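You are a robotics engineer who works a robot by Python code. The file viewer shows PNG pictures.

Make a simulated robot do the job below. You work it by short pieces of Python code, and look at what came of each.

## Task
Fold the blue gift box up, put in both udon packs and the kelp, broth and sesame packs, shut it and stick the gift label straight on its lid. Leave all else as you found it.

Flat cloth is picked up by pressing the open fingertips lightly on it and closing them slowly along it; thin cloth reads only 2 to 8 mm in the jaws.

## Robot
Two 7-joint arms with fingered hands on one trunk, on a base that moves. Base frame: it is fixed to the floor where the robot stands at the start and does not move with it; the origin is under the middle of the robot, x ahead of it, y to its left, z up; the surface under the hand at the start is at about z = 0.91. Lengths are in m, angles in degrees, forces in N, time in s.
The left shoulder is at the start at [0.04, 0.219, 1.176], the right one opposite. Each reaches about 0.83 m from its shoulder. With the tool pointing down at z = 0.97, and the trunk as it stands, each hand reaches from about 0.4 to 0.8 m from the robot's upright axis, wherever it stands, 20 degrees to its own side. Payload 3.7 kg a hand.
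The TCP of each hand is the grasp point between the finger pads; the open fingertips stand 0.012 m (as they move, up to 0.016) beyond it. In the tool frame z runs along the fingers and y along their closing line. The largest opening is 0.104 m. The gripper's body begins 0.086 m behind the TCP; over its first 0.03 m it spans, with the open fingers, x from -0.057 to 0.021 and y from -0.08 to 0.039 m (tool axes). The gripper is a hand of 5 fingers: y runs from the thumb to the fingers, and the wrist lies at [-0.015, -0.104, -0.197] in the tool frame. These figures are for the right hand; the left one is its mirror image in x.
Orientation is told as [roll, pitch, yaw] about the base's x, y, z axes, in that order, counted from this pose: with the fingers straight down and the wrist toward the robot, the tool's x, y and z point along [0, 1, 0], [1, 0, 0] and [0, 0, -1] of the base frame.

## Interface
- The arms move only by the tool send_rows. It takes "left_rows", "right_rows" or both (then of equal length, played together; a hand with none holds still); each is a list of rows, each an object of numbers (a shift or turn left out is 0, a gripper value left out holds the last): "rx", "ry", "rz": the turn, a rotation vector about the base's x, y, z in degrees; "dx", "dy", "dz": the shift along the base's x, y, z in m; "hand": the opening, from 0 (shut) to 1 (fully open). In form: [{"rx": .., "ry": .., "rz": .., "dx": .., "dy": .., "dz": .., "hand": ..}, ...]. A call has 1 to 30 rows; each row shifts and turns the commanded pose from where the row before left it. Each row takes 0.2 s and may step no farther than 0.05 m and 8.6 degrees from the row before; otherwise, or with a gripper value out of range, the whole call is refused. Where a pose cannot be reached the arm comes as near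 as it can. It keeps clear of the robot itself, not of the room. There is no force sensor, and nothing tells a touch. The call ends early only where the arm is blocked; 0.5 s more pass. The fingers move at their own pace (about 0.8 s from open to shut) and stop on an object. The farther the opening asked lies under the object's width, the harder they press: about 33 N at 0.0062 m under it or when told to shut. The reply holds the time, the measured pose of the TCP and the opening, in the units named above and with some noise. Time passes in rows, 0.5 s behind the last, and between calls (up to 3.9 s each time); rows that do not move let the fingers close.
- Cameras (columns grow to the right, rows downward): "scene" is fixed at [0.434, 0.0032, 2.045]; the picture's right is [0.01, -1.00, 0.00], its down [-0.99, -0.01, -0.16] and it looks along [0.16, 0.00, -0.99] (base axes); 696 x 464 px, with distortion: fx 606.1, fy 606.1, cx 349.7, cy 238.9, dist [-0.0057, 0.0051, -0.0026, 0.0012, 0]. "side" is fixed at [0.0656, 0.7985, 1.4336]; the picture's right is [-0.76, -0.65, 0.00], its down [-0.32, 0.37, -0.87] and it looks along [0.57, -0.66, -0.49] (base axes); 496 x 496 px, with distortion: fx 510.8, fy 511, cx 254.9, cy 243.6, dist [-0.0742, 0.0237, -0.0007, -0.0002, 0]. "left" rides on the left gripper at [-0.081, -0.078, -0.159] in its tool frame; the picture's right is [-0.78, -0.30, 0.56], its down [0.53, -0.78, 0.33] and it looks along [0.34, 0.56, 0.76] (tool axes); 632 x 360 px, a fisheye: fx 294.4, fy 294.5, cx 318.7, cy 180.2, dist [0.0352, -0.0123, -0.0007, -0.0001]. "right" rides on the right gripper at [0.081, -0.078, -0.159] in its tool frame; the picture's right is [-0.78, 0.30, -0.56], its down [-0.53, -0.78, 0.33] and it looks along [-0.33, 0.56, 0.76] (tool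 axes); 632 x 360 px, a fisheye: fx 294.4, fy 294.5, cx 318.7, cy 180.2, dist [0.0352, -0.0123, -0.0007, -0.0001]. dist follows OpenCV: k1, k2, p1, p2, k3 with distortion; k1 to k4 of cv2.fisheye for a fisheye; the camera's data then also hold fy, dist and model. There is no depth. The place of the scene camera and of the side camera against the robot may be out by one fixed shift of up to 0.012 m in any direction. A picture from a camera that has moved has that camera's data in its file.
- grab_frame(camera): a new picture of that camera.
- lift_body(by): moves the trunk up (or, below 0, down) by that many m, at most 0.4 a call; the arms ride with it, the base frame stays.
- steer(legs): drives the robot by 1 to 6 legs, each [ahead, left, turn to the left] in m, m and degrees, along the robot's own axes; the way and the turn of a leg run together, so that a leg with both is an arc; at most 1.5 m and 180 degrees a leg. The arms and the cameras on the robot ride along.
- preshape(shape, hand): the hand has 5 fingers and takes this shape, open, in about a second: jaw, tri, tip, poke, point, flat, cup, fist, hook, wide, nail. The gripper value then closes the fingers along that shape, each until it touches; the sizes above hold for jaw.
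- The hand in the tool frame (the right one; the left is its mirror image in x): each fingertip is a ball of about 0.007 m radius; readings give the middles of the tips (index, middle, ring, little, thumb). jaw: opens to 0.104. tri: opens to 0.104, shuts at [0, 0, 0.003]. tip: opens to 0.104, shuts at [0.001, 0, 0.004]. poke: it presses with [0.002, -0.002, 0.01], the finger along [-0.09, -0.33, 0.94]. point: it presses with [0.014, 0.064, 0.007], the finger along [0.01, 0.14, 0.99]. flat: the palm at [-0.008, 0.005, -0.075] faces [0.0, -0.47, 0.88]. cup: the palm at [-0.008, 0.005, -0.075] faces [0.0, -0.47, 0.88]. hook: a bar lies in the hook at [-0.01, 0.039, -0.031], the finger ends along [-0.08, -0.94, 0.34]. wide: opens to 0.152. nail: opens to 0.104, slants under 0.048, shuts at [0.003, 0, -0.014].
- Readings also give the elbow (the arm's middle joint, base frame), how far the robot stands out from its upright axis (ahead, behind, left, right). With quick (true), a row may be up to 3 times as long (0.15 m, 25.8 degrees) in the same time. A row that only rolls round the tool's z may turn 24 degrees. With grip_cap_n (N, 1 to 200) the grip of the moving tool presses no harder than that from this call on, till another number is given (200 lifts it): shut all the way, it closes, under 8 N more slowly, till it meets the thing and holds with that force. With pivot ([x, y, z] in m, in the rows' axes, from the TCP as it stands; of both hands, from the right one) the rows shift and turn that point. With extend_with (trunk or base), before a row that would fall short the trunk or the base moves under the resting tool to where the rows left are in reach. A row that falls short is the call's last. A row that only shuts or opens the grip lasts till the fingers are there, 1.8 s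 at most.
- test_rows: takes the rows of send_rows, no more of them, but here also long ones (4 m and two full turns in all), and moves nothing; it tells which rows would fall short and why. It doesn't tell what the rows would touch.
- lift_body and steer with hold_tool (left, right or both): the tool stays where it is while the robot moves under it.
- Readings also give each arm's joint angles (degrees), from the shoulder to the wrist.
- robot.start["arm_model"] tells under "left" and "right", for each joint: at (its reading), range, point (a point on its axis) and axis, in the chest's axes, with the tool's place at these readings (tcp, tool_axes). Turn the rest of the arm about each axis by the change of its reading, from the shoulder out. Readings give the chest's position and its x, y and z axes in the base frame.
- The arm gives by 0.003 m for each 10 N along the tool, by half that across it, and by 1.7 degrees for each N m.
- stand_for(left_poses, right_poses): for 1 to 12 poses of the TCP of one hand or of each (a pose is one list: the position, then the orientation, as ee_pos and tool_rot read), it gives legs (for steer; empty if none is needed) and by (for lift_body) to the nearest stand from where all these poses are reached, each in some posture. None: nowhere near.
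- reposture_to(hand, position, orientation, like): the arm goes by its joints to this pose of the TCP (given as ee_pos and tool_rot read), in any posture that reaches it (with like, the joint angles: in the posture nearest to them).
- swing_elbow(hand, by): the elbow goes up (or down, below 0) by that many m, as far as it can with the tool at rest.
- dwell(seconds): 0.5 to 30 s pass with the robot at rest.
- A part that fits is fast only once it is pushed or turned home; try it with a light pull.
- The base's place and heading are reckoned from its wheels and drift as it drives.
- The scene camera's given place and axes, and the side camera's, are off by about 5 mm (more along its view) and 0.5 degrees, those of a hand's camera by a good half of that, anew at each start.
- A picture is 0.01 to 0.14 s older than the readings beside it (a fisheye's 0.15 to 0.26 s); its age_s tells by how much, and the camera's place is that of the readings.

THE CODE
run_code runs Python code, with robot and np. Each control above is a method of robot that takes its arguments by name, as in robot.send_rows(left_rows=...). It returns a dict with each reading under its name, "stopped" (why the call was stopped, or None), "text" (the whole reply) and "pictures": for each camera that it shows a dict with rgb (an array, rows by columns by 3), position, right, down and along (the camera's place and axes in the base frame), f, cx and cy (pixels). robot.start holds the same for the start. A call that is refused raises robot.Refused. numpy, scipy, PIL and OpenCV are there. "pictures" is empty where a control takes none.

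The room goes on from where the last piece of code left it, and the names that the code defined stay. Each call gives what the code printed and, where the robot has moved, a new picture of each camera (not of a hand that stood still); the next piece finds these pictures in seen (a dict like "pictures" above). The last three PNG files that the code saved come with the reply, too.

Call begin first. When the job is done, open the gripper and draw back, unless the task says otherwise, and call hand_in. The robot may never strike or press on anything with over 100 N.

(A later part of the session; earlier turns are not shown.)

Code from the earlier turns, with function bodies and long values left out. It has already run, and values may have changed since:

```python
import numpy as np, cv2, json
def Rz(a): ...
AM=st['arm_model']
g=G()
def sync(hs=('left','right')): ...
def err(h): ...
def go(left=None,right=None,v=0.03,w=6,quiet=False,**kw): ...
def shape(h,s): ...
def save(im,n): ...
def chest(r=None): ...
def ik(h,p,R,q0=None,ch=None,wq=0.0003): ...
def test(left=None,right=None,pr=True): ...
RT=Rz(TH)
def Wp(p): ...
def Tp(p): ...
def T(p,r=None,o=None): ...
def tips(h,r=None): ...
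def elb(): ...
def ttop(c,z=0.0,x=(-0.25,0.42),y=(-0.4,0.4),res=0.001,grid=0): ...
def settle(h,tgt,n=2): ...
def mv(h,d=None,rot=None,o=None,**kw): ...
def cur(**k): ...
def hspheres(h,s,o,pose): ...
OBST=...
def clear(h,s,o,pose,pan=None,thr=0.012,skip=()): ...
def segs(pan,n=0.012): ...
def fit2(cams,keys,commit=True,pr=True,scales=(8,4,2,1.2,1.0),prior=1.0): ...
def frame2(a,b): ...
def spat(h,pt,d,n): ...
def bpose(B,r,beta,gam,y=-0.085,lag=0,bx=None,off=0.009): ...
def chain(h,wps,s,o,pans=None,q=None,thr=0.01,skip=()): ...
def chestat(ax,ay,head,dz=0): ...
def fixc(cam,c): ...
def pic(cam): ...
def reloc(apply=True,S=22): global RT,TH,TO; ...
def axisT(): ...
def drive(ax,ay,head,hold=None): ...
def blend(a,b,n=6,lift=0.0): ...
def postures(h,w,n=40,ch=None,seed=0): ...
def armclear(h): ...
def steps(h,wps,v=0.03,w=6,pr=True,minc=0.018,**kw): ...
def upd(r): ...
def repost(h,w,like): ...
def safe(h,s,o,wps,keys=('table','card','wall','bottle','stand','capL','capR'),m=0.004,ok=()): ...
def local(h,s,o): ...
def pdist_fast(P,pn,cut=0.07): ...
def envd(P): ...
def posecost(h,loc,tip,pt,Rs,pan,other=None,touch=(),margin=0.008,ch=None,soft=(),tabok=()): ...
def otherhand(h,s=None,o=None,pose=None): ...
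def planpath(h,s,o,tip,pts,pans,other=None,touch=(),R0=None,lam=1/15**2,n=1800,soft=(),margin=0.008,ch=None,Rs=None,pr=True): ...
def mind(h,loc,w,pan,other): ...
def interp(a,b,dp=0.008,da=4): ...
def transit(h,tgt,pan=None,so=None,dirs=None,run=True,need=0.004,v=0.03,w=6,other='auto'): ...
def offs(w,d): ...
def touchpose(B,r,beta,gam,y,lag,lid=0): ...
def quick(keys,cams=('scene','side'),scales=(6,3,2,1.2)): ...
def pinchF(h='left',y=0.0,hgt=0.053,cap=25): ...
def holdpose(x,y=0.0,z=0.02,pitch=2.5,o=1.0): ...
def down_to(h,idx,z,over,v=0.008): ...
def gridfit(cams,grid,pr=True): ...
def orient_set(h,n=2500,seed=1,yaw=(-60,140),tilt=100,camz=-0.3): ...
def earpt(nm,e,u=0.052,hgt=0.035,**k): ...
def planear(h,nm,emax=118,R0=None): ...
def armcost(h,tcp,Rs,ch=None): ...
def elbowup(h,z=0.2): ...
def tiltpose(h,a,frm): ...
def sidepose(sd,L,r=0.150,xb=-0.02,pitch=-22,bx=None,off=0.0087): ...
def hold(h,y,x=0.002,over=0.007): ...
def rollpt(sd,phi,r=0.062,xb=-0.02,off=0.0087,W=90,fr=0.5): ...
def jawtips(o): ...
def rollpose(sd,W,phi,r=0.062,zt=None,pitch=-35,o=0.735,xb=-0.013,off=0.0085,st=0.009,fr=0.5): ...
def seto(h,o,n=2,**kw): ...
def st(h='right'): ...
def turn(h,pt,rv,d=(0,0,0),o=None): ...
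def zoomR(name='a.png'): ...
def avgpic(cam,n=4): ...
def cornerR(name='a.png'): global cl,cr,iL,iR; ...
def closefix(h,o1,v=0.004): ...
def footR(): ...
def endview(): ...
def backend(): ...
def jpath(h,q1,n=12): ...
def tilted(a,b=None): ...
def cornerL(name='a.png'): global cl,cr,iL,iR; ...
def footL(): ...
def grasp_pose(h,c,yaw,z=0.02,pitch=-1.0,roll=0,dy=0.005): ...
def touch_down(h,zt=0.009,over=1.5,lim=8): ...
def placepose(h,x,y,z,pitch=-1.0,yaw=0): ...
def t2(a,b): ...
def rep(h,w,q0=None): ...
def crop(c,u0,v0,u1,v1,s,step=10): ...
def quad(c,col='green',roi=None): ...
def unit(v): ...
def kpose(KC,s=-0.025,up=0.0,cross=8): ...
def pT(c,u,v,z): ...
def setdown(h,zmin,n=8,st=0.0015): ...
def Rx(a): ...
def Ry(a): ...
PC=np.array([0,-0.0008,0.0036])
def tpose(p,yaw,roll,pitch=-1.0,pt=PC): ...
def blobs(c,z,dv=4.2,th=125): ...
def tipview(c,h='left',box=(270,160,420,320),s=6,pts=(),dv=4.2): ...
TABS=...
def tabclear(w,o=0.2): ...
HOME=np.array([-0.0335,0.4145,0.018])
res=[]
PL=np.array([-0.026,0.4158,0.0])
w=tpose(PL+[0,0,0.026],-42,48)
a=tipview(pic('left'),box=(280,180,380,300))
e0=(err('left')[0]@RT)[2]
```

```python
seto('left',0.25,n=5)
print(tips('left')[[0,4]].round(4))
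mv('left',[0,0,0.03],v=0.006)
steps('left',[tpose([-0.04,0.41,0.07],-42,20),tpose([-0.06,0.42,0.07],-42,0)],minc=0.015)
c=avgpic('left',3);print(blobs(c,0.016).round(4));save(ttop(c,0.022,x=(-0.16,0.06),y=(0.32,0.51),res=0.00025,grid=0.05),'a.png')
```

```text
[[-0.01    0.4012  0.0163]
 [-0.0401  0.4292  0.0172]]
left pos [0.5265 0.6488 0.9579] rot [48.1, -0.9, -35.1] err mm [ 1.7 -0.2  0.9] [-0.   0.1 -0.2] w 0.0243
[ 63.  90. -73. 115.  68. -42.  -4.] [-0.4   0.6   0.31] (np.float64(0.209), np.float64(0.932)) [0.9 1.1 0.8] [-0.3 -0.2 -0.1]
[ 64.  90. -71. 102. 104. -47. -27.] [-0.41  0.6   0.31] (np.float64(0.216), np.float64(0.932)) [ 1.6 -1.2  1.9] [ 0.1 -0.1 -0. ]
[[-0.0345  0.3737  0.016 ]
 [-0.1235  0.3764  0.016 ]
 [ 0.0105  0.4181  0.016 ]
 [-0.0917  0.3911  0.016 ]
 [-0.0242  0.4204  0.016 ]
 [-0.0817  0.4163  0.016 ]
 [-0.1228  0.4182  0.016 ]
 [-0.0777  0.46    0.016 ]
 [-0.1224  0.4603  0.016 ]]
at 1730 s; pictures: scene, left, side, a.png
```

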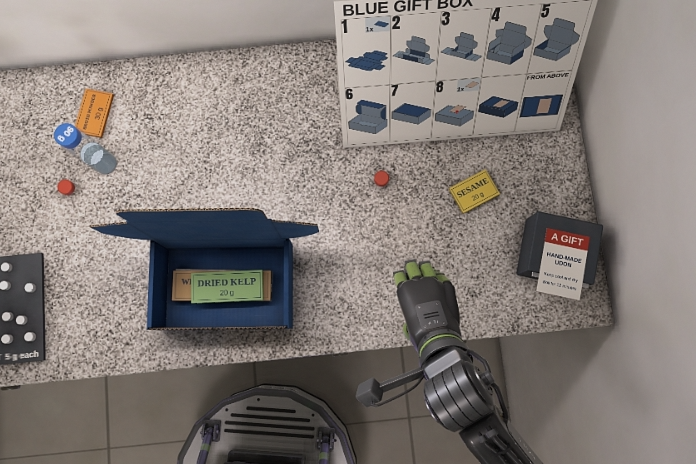

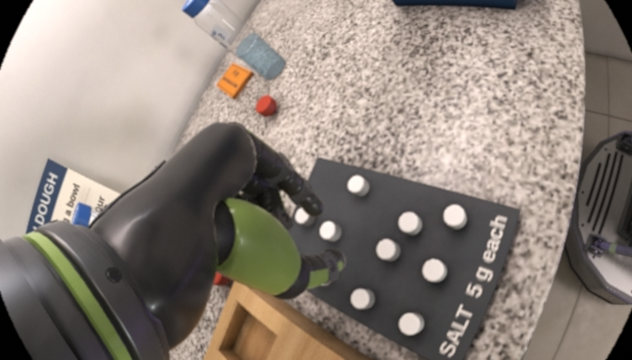

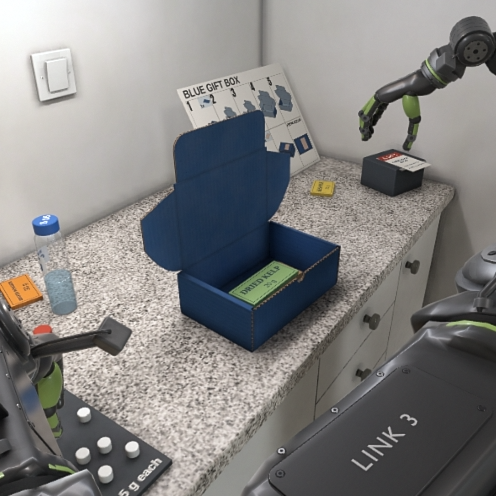

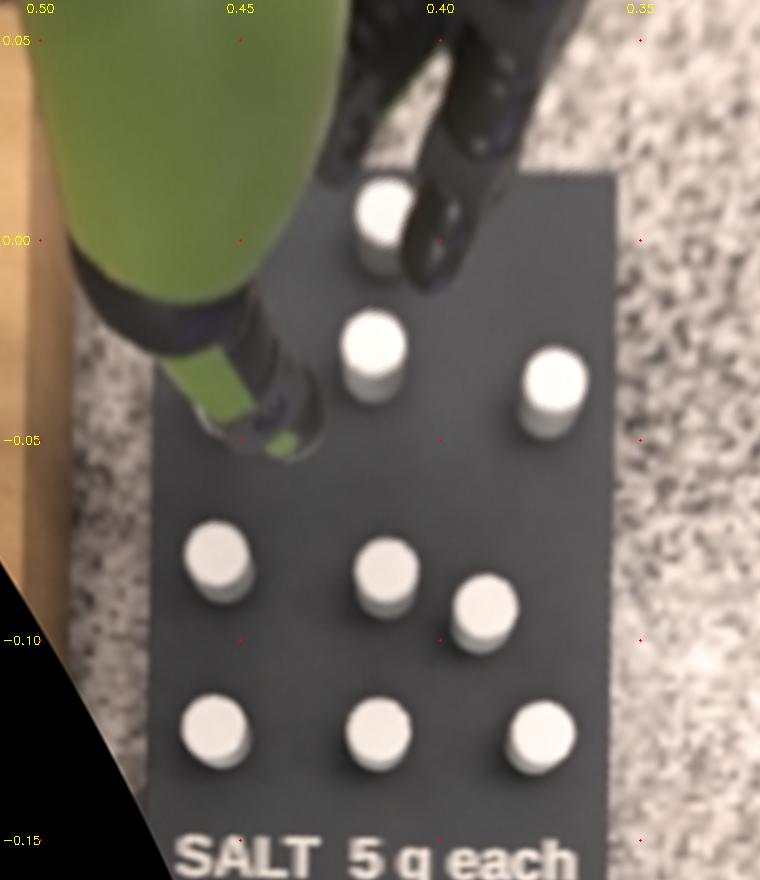

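```python
def movetab(p,q,yaw):
    w=tpose([p[0],p[1],0.04],yaw,0);steps('left',[w],v=0.02,pr=False);settle('left',w)
    B=blobs(avgpic('left',2),0.017);p=B[np.argmin(np.hypot(*(B[:,:2]-p).T))][:2] if np.hypot(*(B[:,:2]-p).T).min()<0.005 else p;print('tab',np.round(p,4))
    w=tpose([p[0],p[1],0.0185],yaw,0);go(left=w,v=0.006,quiet=True);settle('left',w);print(tips('left')[[0,4]].round(4))
    seto('left',0.0,n=7,grip_cap_n=4);print('w',g.last['left_gripper_width'])
    mv('left',[0,0,0.003],quiet=True,v=0.003);mv('left',[q[0]-p[0],q[1]-p[1],0],quiet=True,v=0.005);mv('left',[0,0,-0.003],quiet=True,v=0.003)
    seto('left',0.26,n=4);mv('left',[0,0,0.025],quiet=True,v=0.008)
movetab(np.array([-0.0917,0.391]),[-0.079,0.3745],-22)
c=avgpic('left',2);print(blobs(c,0.017).round(4))
```

```text
tab [-0.094   0.3908]
[[-0.074   0.383   0.0187]
 [-0.1125  0.3984  0.0191]]
w 0.0099
[[-0.077   0.3764  0.017 ]
 [-0.1239  0.3766  0.017 ]
 [-0.0766  0.463   0.017 ]
 [-0.1233  0.4199  0.017 ]
 [-0.1186  0.4618  0.017 ]]
at 1743 s; pictures: scene, left, side
```

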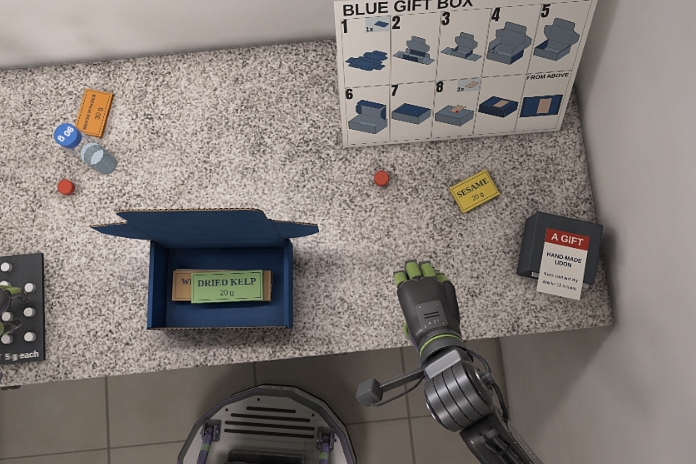

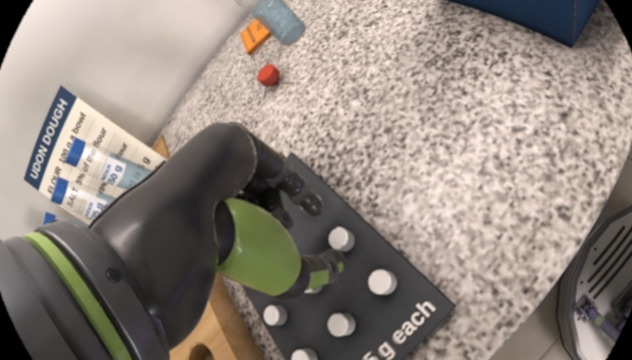

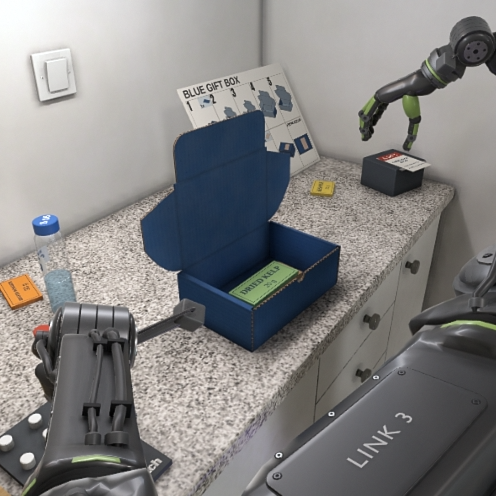

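```python
movetab(np.array([-0.0242,0.4204]),[-0.034,0.4175],-48)
steps('left',[T([-0.03,0.47,0.10],[0,0,0],None)],pr=False)
seto('left',1.0,grip_cap_n=200)
c=avgpic('left',2);print(blobs(c,0.017).round(4));save(ttop(c,0.022,x=(-0.16,0.06),y=(0.32,0.51),res=0.0004,grid=0.05),'a.png')
```

```text
tab [-0.0231  0.4191]
[[-0.0081  0.4037  0.016 ]
 [-0.0366  0.4361  0.0177]]
w 0.0055
[[ 0.0062  0.4175  0.017 ]
 [-0.0367  0.3744  0.017 ]
 [ 0.0066  0.4593  0.017 ]
 [-0.039   0.4188  0.017 ]
 [-0.0815  0.377   0.017 ]
 [-0.0375  0.4597  0.017 ]
 [-0.0853  0.4174  0.017 ]
 [-0.0812  0.4606  0.017 ]
 [-0.1269  0.3771  0.017 ]
 [-0.1262  0.4193  0.017 ]
 [-0.1257  0.4615  0.017 ]]
at 1759 s; pictures: scene, left, side, a.png
```

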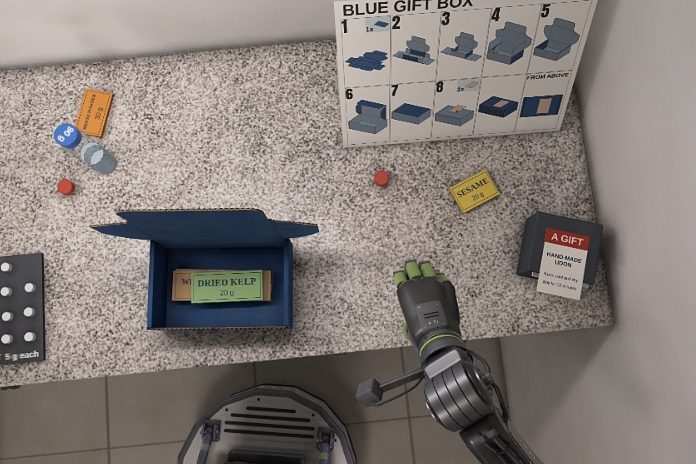

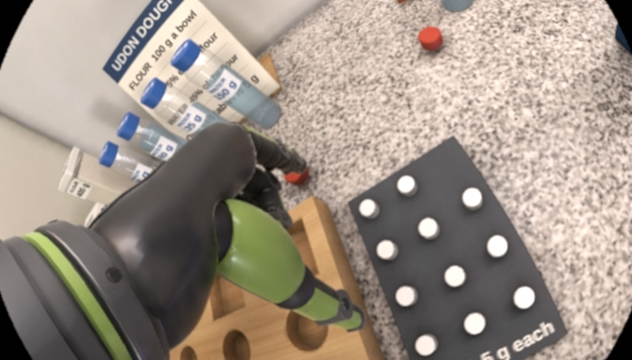

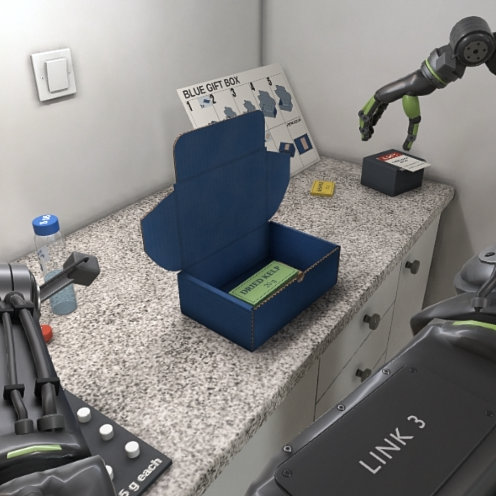

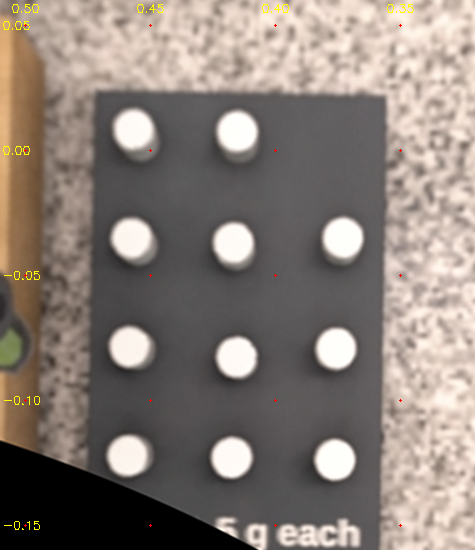

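```python
def chestat(ax,ay,head,dz=0):
    cp,cR=chest();p,hd=axisT();R=Rz(head-hd);o=Wp([p[0],p[1],0]);o2=Wp([ax,ay,0])
    return o2+R@(cp-o)+[0,0,dz],R@cR
def repc(h,w,ch,q0=None):
    q,e,pts=ik(h,w[0],w[1],q0,ch);rng=np.array(AM[h]['range'],float);P=Tp(pts)
    A=np.vstack([np.linspace(P[1],P[3],12),np.linspace(P[3],P[5],12)]);r=np.r_[np.full(12,.068),np.linspace(.065,.055,12)];out={}
    for k,(a,b,rr) in OBST.items():
        a=np.array(a);ee=np.array(b)-a;t=np.clip((A-a)@ee/(ee@ee),0,1);d=(np.linalg.norm(A-a-t[:,None]*ee,axis=1)-rr-r).min()
        if d<0.04: out[k]=round(d,3)
    return q.round(0),round(e,4),'E',P[3].round(3),'W',P[5].round(3),out
BR=np.array([0.2935,0.2450]);BYAW=-106.5
for stand in[(-0.535,0.26,-55,0),(-0.53,0.28,-65,-0.03)]:
  ch=chestat(*stand)
  for yw,ro in[(-106,20),(-106,25),(-106,30),(-100,25),(-95,20)]:
    w=tpose([BR[0],BR[1],0.0085],yw,ro);print(stand,yw,ro,repc('left',w,ch,[60,60,-60,40,90,-50,-60]),clear('left','tip',0.72,w,None,thr=0.03))
```

```text
(-0.535, 0.26, -55, 0) -106 20 (array([  63.,   61.,  -48.,   16.,  112.,  -74., -115.]), 0.0002, 'E', array([-0.019,  0.38 ,  0.247]), 'W', array([0.27 , 0.363, 0.201]), {}) {'table': 'th3:1 idx3:2 idx2:16', 'bottle': 'palm:25 idx1:28'}
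(-0.535, 0.26, -55, 0) -106 25 (array([  50.,   68.,  -45.,   34.,  119.,  -65., -111.]), 0.0, 'E', array([-0.029,  0.429,  0.239]), 'W', array([0.254, 0.367, 0.195]), {}) {'table': 'th3:1 idx3:2 idx2:15', 'bottle': 'palm:19 idx1:21'}
(-0.535, 0.26, -55, 0) -106 30 (array([  42.,   73.,  -44.,   44.,  126.,  -56., -113.]), 0.0001, 'E', array([-0.037,  0.457,  0.241]), 'W', array([0.239, 0.372, 0.188]), {}) {'table': 'th3:1 idx3:2 idx2:15', 'bottle': 'palm:13 idx1:15'}
(-0.535, 0.26, -55, 0) -100 25 (array([  45.,   72.,  -46.,   43.,  121.,  -56., -102.]), 0.0, 'E', array([-0.034,  0.45 ,  0.243]), 'W', array([0.242, 0.363, 0.195]), {}) {'table': 'th3:1 idx3:2 idx2:15', 'bottle': 'palm:19 idx1:23'}
(-0.535, 0.26, -55, 0) -95 20 (array([ 49.,  70., -48.,  39., 117., -59., -95.]), 0.0001, 'E', array([-0.031,  0.437,  0.243]), 'W', array([0.248, 0.356, 0.201]), {}) {'table': 'th3:1 idx3:2 idx2:16', 'bottle': 'palm:28'}
(-0.53, 0.28, -65, -0.03) -106 20 (array([  37.,   84.,  -48.,   39.,  137.,  -65., -108.]), 0.0001, 'E', array([-0.01 ,  0.432,  0.252]), 'W', array([0.27 , 0.363, 0.201]), {}) {'table': 'th3:1 idx3:2 idx2:16', 'bottle': 'palm:25 idx1:28'}
(-0.53, 0.28, -65, -0.03) -106 25 (array([  31.,   90.,  -53.,   48.,  150.,  -55., -114.]), 0.0001, 'E', array([-0.016,  0.452,  0.273]), 'W', array([0.254, 0.367, 0.195]), {}) {'table': 'th3:1 idx3:2 idx2:15', 'bottle': 'palm:19 idx1:21'}
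(-0.53, 0.28, -65, -0.03) -106 30 (array([  30.,   94.,  -60.,   55.,  161.,  -46., -122.]), 0.0, 'E', array([-0.02 ,  0.464,  0.29 ]), 'W', array([0.239, 0.372, 0.188]), {}) {'table': 'th3:1 idx3:2 idx2:15', 'bottle': 'palm:13 idx1:15'}
(-0.53, 0.28, -65, -0.03) -100 25 (array([  32.,   93.,  -58.,   55.,  152.,  -46., -109.]), 0.0, 'E', array([-0.019,  0.461,  0.287]), 'W', array([0.242, 0.363, 0.195]), {}) {'table': 'th3:1 idx3:2 idx2:15', 'bottle': 'palm:19 idx1:23'}
(-0.53, 0.28, -65, -0.03) -95 20 (array([ 33.,  91., -55.,  52., 144., -49., -97.]), 0.0002, 'E', array([-0.017,  0.455,  0.279]), 'W', array([0.248, 0.356, 0.201]), {}) {'table': 'th3:1 idx3:2 idx2:16', 'bottle': 'palm:28'}
at 1759 s; pictures: none, as the robot has not moved
```

```python
go(left=T([-0.10,0.56,0.30],[0,-5,15],None),right=T([-0.17,-0.22,0.26],[0,-5,10],None))
for s in[(-0.56,0.13,-24),(-0.56,0.20,-38),(-0.55,0.28,-52),(-0.535,0.28,-65)]:
    drive(*s);print(Tp(g.last['left_ee_pos']),Tp(g.last['right_ee_pos']))
reloc();print(axisT())
```

```text
left pos [0.4342 0.7833 1.212 ] rot [-0.1, -5.0, 21.9] err mm [-0.7 -1.3  2. ] [-0.1 -0.  -0.2] w 0.0991
right pos [0.4622 0.0024 1.1679] rot [0.3, -4.8, 17.0] err mm [ 0.2  0.4 -2.1] [ 0.2  0.3 -0.1] w 0.0649
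axis (array([-0.5569,  0.132 ]), np.float64(-23.60897523859643)) {'left': array([-0.3417,  0.62  ,  0.3352]), 'right': array([-0.5875, -0.4021,  0.315 ])}
[0.0038 0.4918 0.3014] [-0.2481 -0.25    0.2579]
axis (array([-0.5609,  0.1984]), np.float64(-38.30897523859643)) {'left': array([-0.2285,  0.6169,  0.3325]), 'right': array([-0.7263, -0.3124,  0.3136])}
[0.0725 0.4084 0.3017] [-0.3548 -0.2472  0.2585]
axis (array([-0.551 ,  0.2776]), np.float64(-51.908975238596426)) {'left': array([-0.1316,  0.6051,  0.3353]), 'right': array([-0.8265, -0.1798,  0.3138])}
[0.116  0.3356 0.3018] [-0.4545 -0.2017  0.2584]
axis (array([-0.5339,  0.2861]), np.float64(-65.00897523859643)) {'left': array([-0.0471,  0.5049,  0.3362]), 'right': array([-0.9092, -0.0992,  0.3121])}
[0.1259 0.1841 0.3025] [-0.5516 -0.2085  0.258 ]
reloc n 258 inl 155 shift mm [2.1479 3.7554] deg -0.7078634972820173 spread [0.1728 0.2418]
(array([-0.5395,  0.2757]), np.float64(-64.30111174131441))
at 1770 s; pictures: scene, right, left, side
```

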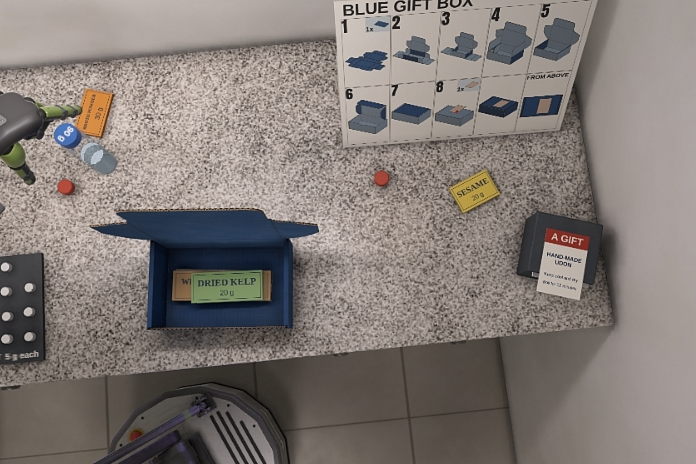

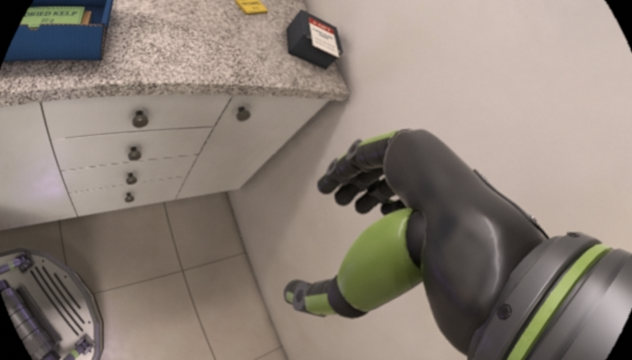

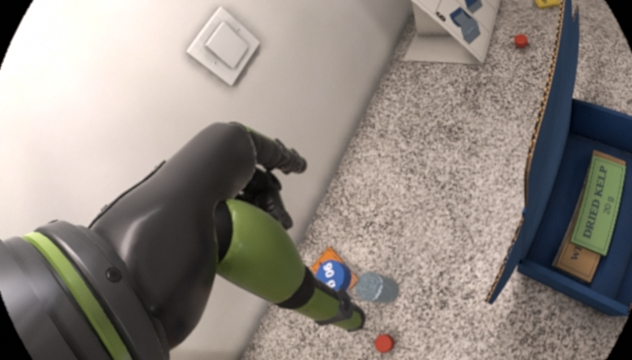

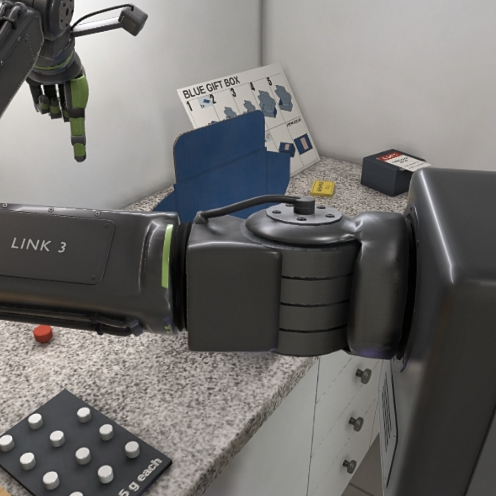

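```python
def chk(h,s,o,ws,thr=0.025,pan=None):
    q=None;prev=g.cmd[h]+(None,);worst={}
    for w in ws:
        for m in interp(prev,w):
            for k,v in clear(h,s,o,m,pan,thr).items():
                d=int(v.split()[0].split(':')[1])
                if k not in worst or d<worst[k][0]: worst[k]=(d,v.split()[0],Tp(m[0]).round(2))
        r=repc(h,w,None,q);q=r[0];print(r);prev=w
    print(worst);print(test(**{h:ws},pr=False)[:200])
app=[tpose([0.22,0.27,0.28],-70,5),tpose([0.29,0.28,0.20],-90,20),tpose([0.296,0.265,0.08],-100,20),tpose([BR[0],BR[1],0.035],-104,20)]
sl=[tpose([BR[0],BR[1],0.0085],-104,20),tpose([0.29,0.29,0.011],-85,15),tpose([0.28,0.345,0.011],-55,8),tpose([0.25,0.385,0.011],-25,0),tpose([0.20,0.395,0.011],-8,0),tpose([0.125,0.40,0.011],0,0)]
chk('left','tip',0.72,app+sl,pan=cur())
```

```text
(array([ 81.,  96., -45.,  66.,  94., -89., -36.]), 0.0001, 'E', array([-0.044,  0.48 ,  0.328]), 'W', array([0.181, 0.37 , 0.48 ]), {})
(array([ 78.,  94., -59.,  51., 109., -74., -76.]), 0.0001, 'E', array([-0.038,  0.468,  0.322]), 'W', array([0.235, 0.387, 0.392]), {})
(array([  69.,   88.,  -79.,   39.,  137.,  -66., -102.]), 0.0, 'E', array([-0.025,  0.438,  0.303]), 'W', array([0.261, 0.38 , 0.272]), {})
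(array([  65.,   81.,  -82.,   32.,  146.,  -65., -112.]), 0.0001, 'E', array([-0.017,  0.409,  0.285]), 'W', array([0.267, 0.362, 0.227]), {})
(array([  60.,   79.,  -83.,   28.,  151.,  -65., -116.]), 0.0002, 'E', array([-0.016,  0.398,  0.272]), 'W', array([0.266, 0.362, 0.201]), {})
(array([ 56.,  89., -85.,  44., 152., -50., -96.]), 0.0, 'E', array([-0.03 ,  0.449,  0.299]), 'W', array([0.244, 0.393, 0.207]), {})
(array([ 49., 100., -86.,  59., 149., -32., -63.]), 0.0, 'E', array([-0.05 ,  0.489,  0.334]), 'W', array([0.208, 0.425, 0.21 ]), {})
(array([ 30., 110., -82.,  76., 148., -13., -25.]), 0.0001, 'E', array([-0.067,  0.5  ,  0.389]), 'W', array([0.159, 0.444, 0.21 ]), {})
(array([ -3., 121., -71.,  95., 156.,   8.,  -3.]), 0.0, 'E', array([-0.063,  0.44 ,  0.456]), 'W', array([0.096, 0.425, 0.21 ]), {})
(array([-11., 129., -72., 114., 163.,  24.,   2.]), 0.0, 'E', array([-0.072,  0.405,  0.489]), 'W', array([0.018, 0.415, 0.21 ]), {})
{'table': (1, 'th3:1', array([0.29, 0.24, 0.01]))}
every row is in reach
left fingertips at the last pose, as now bent (base frame): [[0.743, 0.662, 0.923], [0.68, 0.664, 0.971], [0.675, 0.68, 0.98], [0.673, 0.692, 0.986], [0.627, 0.649, 0.921]]
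at 1770 s; pictures: scene, side
```

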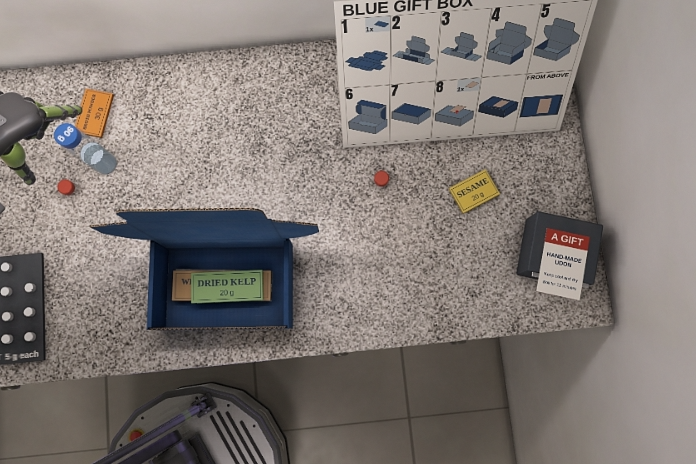

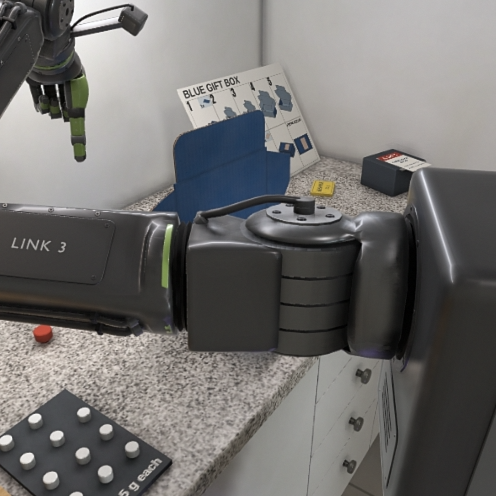

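```python
seto('left',0.72)
steps('left',app[:3],v=0.025,w=5)
c1=pic('left')
steps('left',app[3:],v=0.012);settle('left',app[-1])
c=avgpic('left',3);print(tips('left')[[0,4]].round(4))
def shiftc(c,du=0,dv=4.2):
    d=dict(c);d['cy']=c['cy']-dv;d['cx']=c['cx']-du;return d
im=ttop(shiftc(c),0.010,x=(0.2,0.38),y=(0.16,0.34),res=0.00025,grid=0.02)
for t in tips('left')[[0,4]]: cv2.circle(im,(int((0.34-t[1])/0.00025),int((0.38-t[0])/0.00025)),28,(255,255,0),1)
save(im,'a.png')
```

```text
[ 80.  96. -45.  66.  96. -89. -36.] [-0.05  0.48  0.33] (np.float64(0.25), np.float64(0.974)) [ 1.3 -0.1 -0.2] [-0.2  0.2 -0.2]
[ 75.  94. -57.  51. 109. -75. -76.] [-0.04  0.46  0.32] (np.float64(0.248), np.float64(0.974)) [ 0.8 -1.3 -0.6] [-0.2  0.5  0.1]
[  63.   88.  -72.   39.  136.  -66. -102.] [-0.03  0.44  0.3 ] (np.float64(0.217), np.float64(0.975)) [ 1.9 -1.9 -1.1] [ 0.   0.2 -0.1]
[  58.   82.  -72.   32.  142.  -66. -110.] [-0.02  0.41  0.28] (np.float64(0.173), np.float64(0.975)) [ 1.1 -0.1 -0.2] [-0.   0.4 -0. ]
[[0.2821 0.1995 0.0356]
 [0.3034 0.2859 0.0354]]
at 1780 s; pictures: scene, left, side, a.png
```

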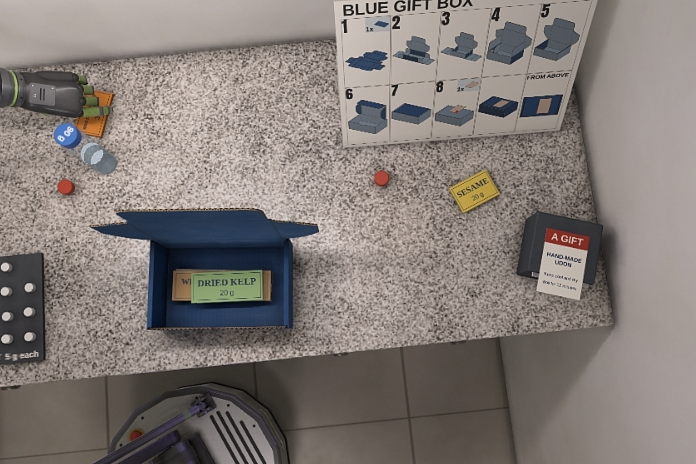

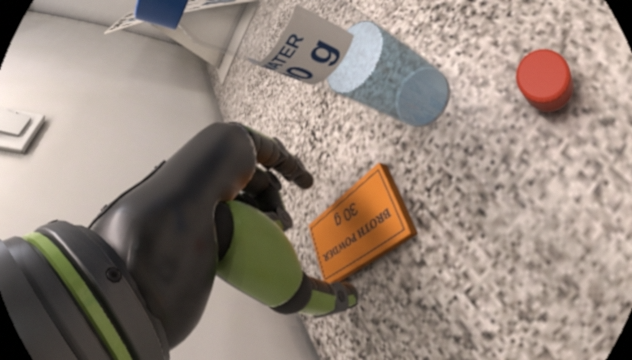

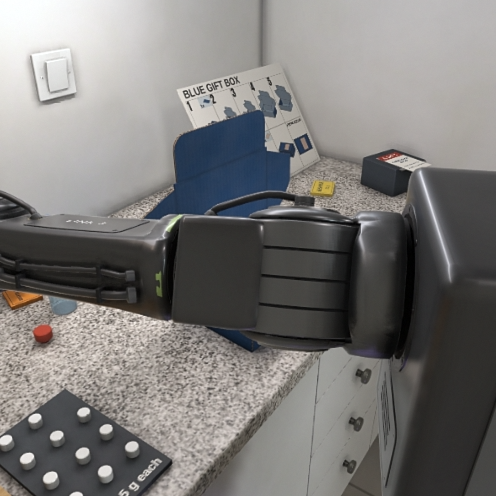

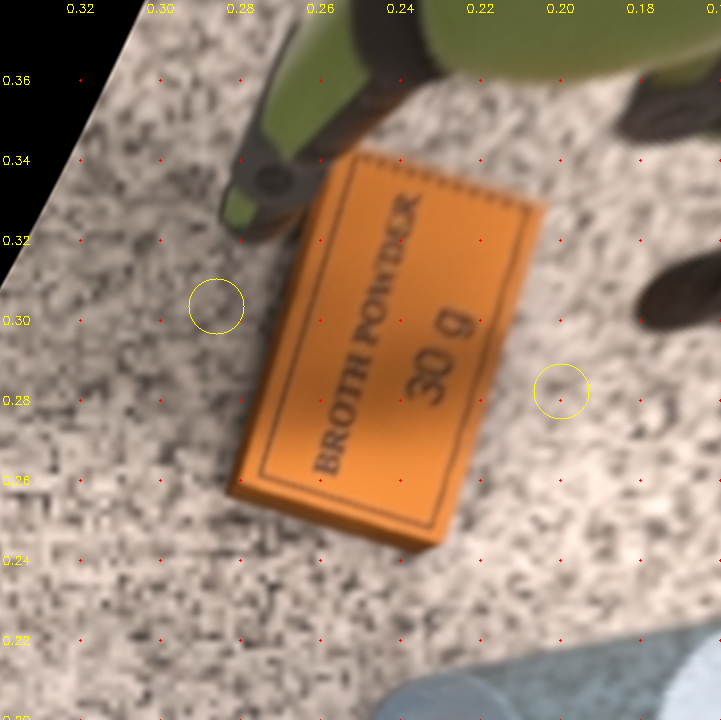

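```python
def td(h,idx,zt=0.009,lim=8,over=2.5):
    e0=(err(h)[0]@RT)[2]
    for i in range(lim):
        mv(h,[0,0,-0.0015],quiet=True);t=tips(h)[idx,2];e=(err(h)[0]@RT)[2]-e0;print(t.round(4),round(e,1))
        if (e>over and t.min()<zt+0.002) or e>5.5 or t.min()<zt-0.002: break
w=tpose([0.294,0.243,0.015],-105,20);go(left=w,v=0.008,quiet=True);settle('left',w)
td('left',[0,4]);mv('left',[0,0,0.0015],quiet=True)
seto('left',0.3,n=6,grip_cap_n=8);print(g.last['left_gripper_width'],tips('left')[[0,4]].round(4))
z0=tips('left')[[0,4],2].mean();cz=(Tp(g.cmd['left'][0]+g.cmd['left'][1]@PC))[2];print(z0,cz)
zc=0.0105
go(left=[tpose([0.294,0.255,zc],-103,20),tpose([0.29,0.29,zc],-85,15)],v=0.012,w=3)
print(tips('left')[[0,4]].round(4))
```

```text
[0.0133 0.0131] 0.4
[0.0118 0.0116] 0.4
[0.0097 0.0095] -0.2
[0.0103 0.0101] 1.9
[0.0098 0.0101] 3.2
0.0488 [[0.2863 0.2157 0.01  ]
 [0.3042 0.2777 0.0097]]
0.009862949417996534 0.008993546743129242
left pos [0.8602 0.5636 0.9237] rot [14.6, -0.7, -78.8] err mm [-0.  -1.3 -0.3] [ 0.2  0.5 -0.2] w 0.048
[[0.2915 0.2595 0.0107]
 [0.2866 0.324  0.0105]]
at 1789 s; pictures: scene, left, side
```

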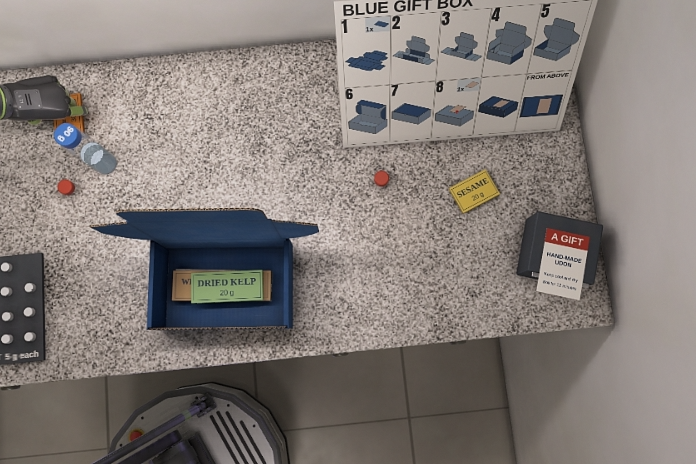

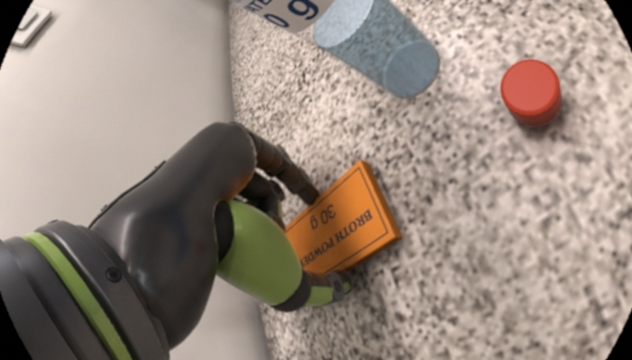

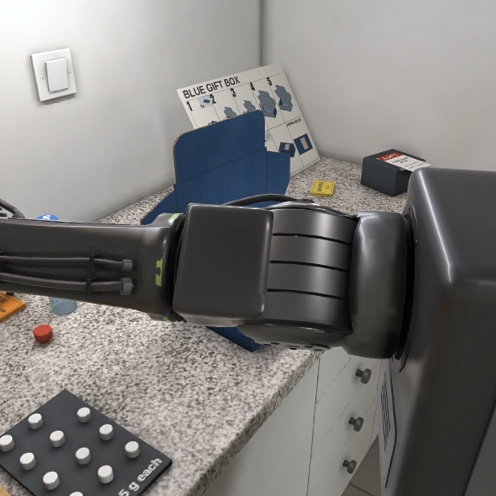

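```python
sl=[tpose([0.28,0.345,zc],-55,8),tpose([0.25,0.385,zc],-28,0),tpose([0.20,0.395,zc],-14,0),tpose([0.115,0.39,zc],-12,0)]
for w in sl:
    steps('left',[w],v=0.014,w=4);print(tips('left')[[0,4]].round(4),g.last['left_gripper_width'])
seto('left',0.72,n=3,grip_cap_n=200)
mv('left',[0,0,0.05],v=0.015)
```

```text
[ 44. 100. -83.  60. 153. -31. -66.] [-0.05  0.49  0.34] (np.float64(0.155), np.float64(0.975)) [-0.2 -2.   0.4] [-0.1  0.2 -0. ]
[[0.296  0.3187 0.0116]
 [0.2604 0.3724 0.0112]] 0.0483
[ 40. 109. -88.  74. 144. -16. -28.] [-0.07  0.51  0.38] (np.float64(0.154), np.float64(0.976)) [ 0.6 -0.5 -1.1] [-0.3 -0.1 -0.2]
[[0.276  0.3701 0.0103]
 [0.2201 0.403  0.0091]] 0.0483
[  7. 119. -76.  94. 140.   6.   3.] [-0.07  0.47  0.45] (np.float64(0.154), np.float64(0.975)) [ 0.   0.2 -0.6] [-0.  -0.  -0.1]
[[0.2282 0.3874 0.0107]
 [0.1657 0.4051 0.0101]] 0.0481
[ -2. 127. -78. 114. 148.  23.   1.] [-0.08  0.43  0.49] (np.float64(0.153), np.float64(0.975)) [ 0.  -1.  -0.3] [-0.1  0.1  0.2]
[[0.1434 0.3823 0.0109]
 [0.0803 0.3975 0.0104]] 0.0481
left pos [0.6763 0.6435 0.973 ] rot [-0.1, -1.2, -5.4] err mm [-0.4 -2.1 -1.1] [-0.1 -0.2  0.2] w 0.0776
at 1800 s; pictures: scene, left, side
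```

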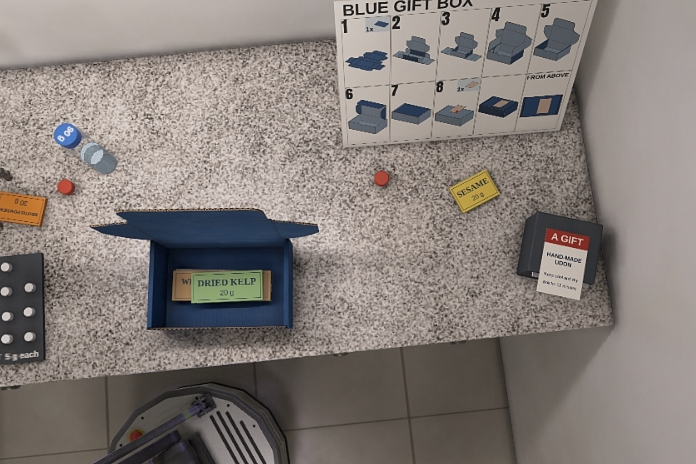

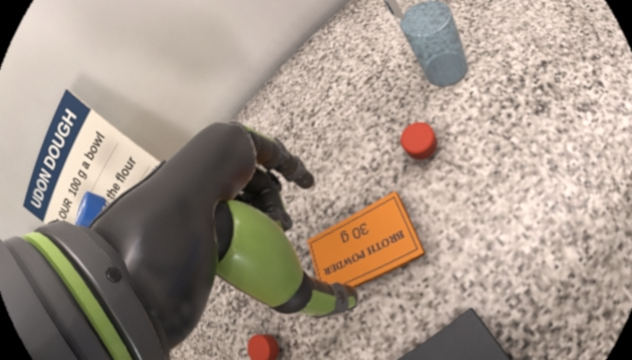

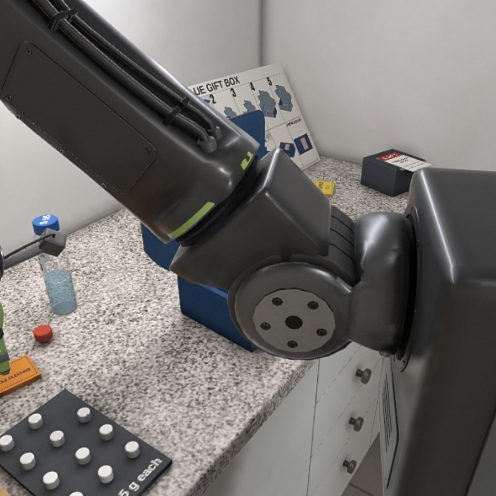

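```python
steps('left',[tpose([0.13,0.38,0.16],-25,0),tpose([0.13,0.36,0.28],-40,0)])
if elb()['left'][2]>0.38:
    upd(robot.swing_elbow(hand='left',by=float(0.34-elb()['left'][2])));sync(['left'])
print(elb(),g.last['left_joint angles'])
```

```text
[ 29. 143. -76. 110. 134. -15.  -4.] [-0.19  0.52  0.53] (np.float64(0.263), np.float64(0.976)) [-0.2 -1.1 -0.1] [ 0.1 -0.   0.3]
[ 51. 140. -57.  98. 126. -53. -10.] [-0.2   0.58  0.47] (np.float64(0.263), np.float64(0.976)) [ 0.9 -1.1 -2.3] [ 0.1 -0.1 -0.1]
{'left': array([-0.1472,  0.5923,  0.3353]), 'right': array([-0.9109, -0.1138,  0.3129])} [85.6, 124.0, -57.0, 98.3, 96.6, -80.5, 1.1]
at 1804 s; pictures: scene, left, side
```

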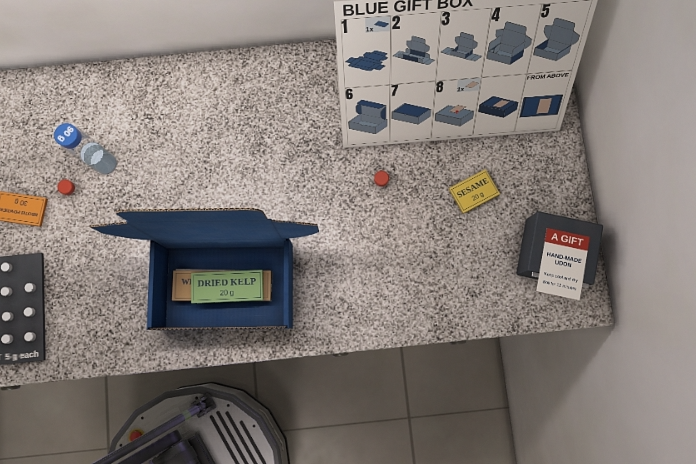

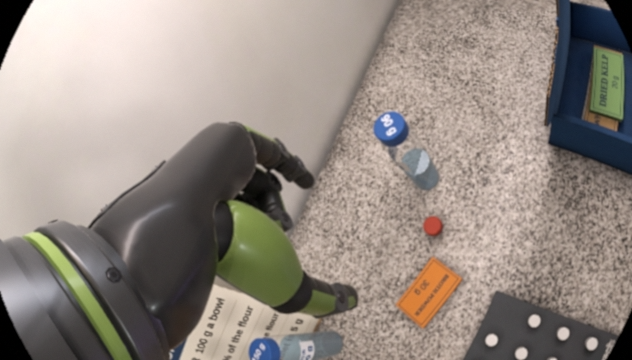

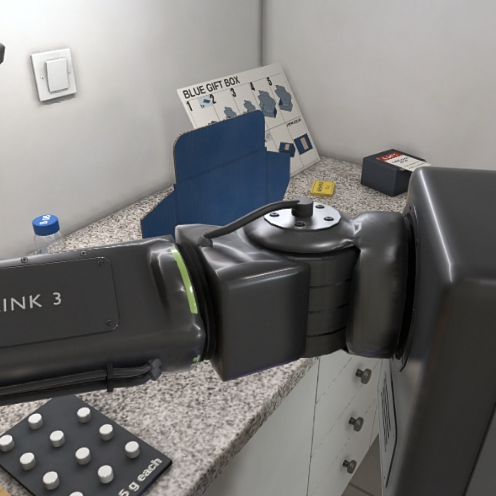

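```python
for s in[(-0.555,0.24,-52),(-0.56,0.18,-38),(-0.56,0.12,-24),(-0.555,0.065,-10)]:
    drive(*s);print(Tp(g.last['left_ee_pos']),Tp(g.last['right_ee_pos']))
go(right=T([-0.15,-0.30,0.22],[0,-5,5],None),left=T([-0.08,0.52,0.22],[0,-1,0],None))
reloc();print(axisT())
shape('left','jaw');seto('left',0.72)
BR=np.array([0.112,0.39])
steps('left',[grasp_pose('left',[0.06,0.41],-13,0.15),grasp_pose('left',BR,-13,0.05)])
c=avgpic('left',3)
def tipmap(c,h,z,ctr,half=0.09,res=0.00025,idx=(0,1,4)):
    im=ttop(shiftc(c) if h=='left' else c,z,x=(ctr[0]-half,ctr[0]+half),y=(ctr[1]-half,ctr[1]+half),res=res,grid=0.02)
    for t in tips(h)[list(idx)]: cv2.circle(im,(int((ctr[1]+half-t[1])/res),int((ctr[0]+half-t[0])/res)),int(0.007/res),(255,255,0),1)
    return im
save(tipmap(c,'left',0.008,[0.11,0.39]),'a.png');print(tips('left').round(4))
```

```text
axis (array([-0.5528,  0.2373]), np.float64(-51.80111174131441)) {'left': array([-0.2407,  0.6326,  0.3367]), 'right': array([-0.8321, -0.2219,  0.3139])}
[0.0815 0.4652 0.2825] [-0.4607 -0.2438  0.2581]
axis (array([-0.5621,  0.1767]), np.float64(-38.00111174131441)) {'left': array([-0.3532,  0.6415,  0.336 ]), 'right': array([-0.7227, -0.3278,  0.3133])}
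[0.0005 0.5535 0.2831] [-0.3571 -0.2659  0.2577]
axis (array([-0.5608,  0.1233]), np.float64(-24.30111174131441)) {'left': array([-0.4665,  0.6205,  0.3369]), 'right': array([-0.596 , -0.4104,  0.3146])}
[-0.1044  0.6212  0.2829] [-0.2545 -0.2596  0.2592]
axis (array([-0.5533,  0.0611]), np.float64(-10.001111741314412)) {'left': array([-0.5889,  0.5725,  0.3405]), 'right': array([-0.4548, -0.4614,  0.3133])}
[-0.2344  0.6607  0.2835] [-0.164  -0.2303  0.2587]
left pos [0.4684 0.7542 1.1292] rot [0.1, -0.9, 6.1] err mm [ 0.7  1.1 -0.8] [ 0.1  0.1 -0.3] w 0.0777
right pos [ 0.4899 -0.0697  1.1298] rot [-0.1, -4.9, 11.7] err mm [ 0.4 -0.2 -0.2] [-0.1  0.1  0.3] w 0.0649
reloc n 273 inl 232 shift mm [-1.6616 -1.6344] deg 0.24035478287047554 spread [0.1682 0.2997]
(array([-0.5514,  0.065 ]), np.float64(-10.241466524184888))
[ 73.  73. -63.  90.  76. -64.  14.] [-0.31  0.55  0.29] (np.float64(0.241), np.float64(0.924)) [-0.5  0.  -0. ] [0.1 0.2 0.2]
[ 68.  62. -70.  76.  72. -51.  13.] [-0.27  0.52  0.26] (np.float64(0.192), np.float64(0.924)) [-1.2  0.8 -1. ] [0.1 0.2 0.2]
[[0.1508 0.37   0.0447]
 [0.155  0.3865 0.0449]
 [0.1591 0.403  0.0494]
 [0.1649 0.4164 0.0647]
 [0.066  0.3964 0.0467]]
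at 1821 s; pictures: scene, right, left, side, a.png
```

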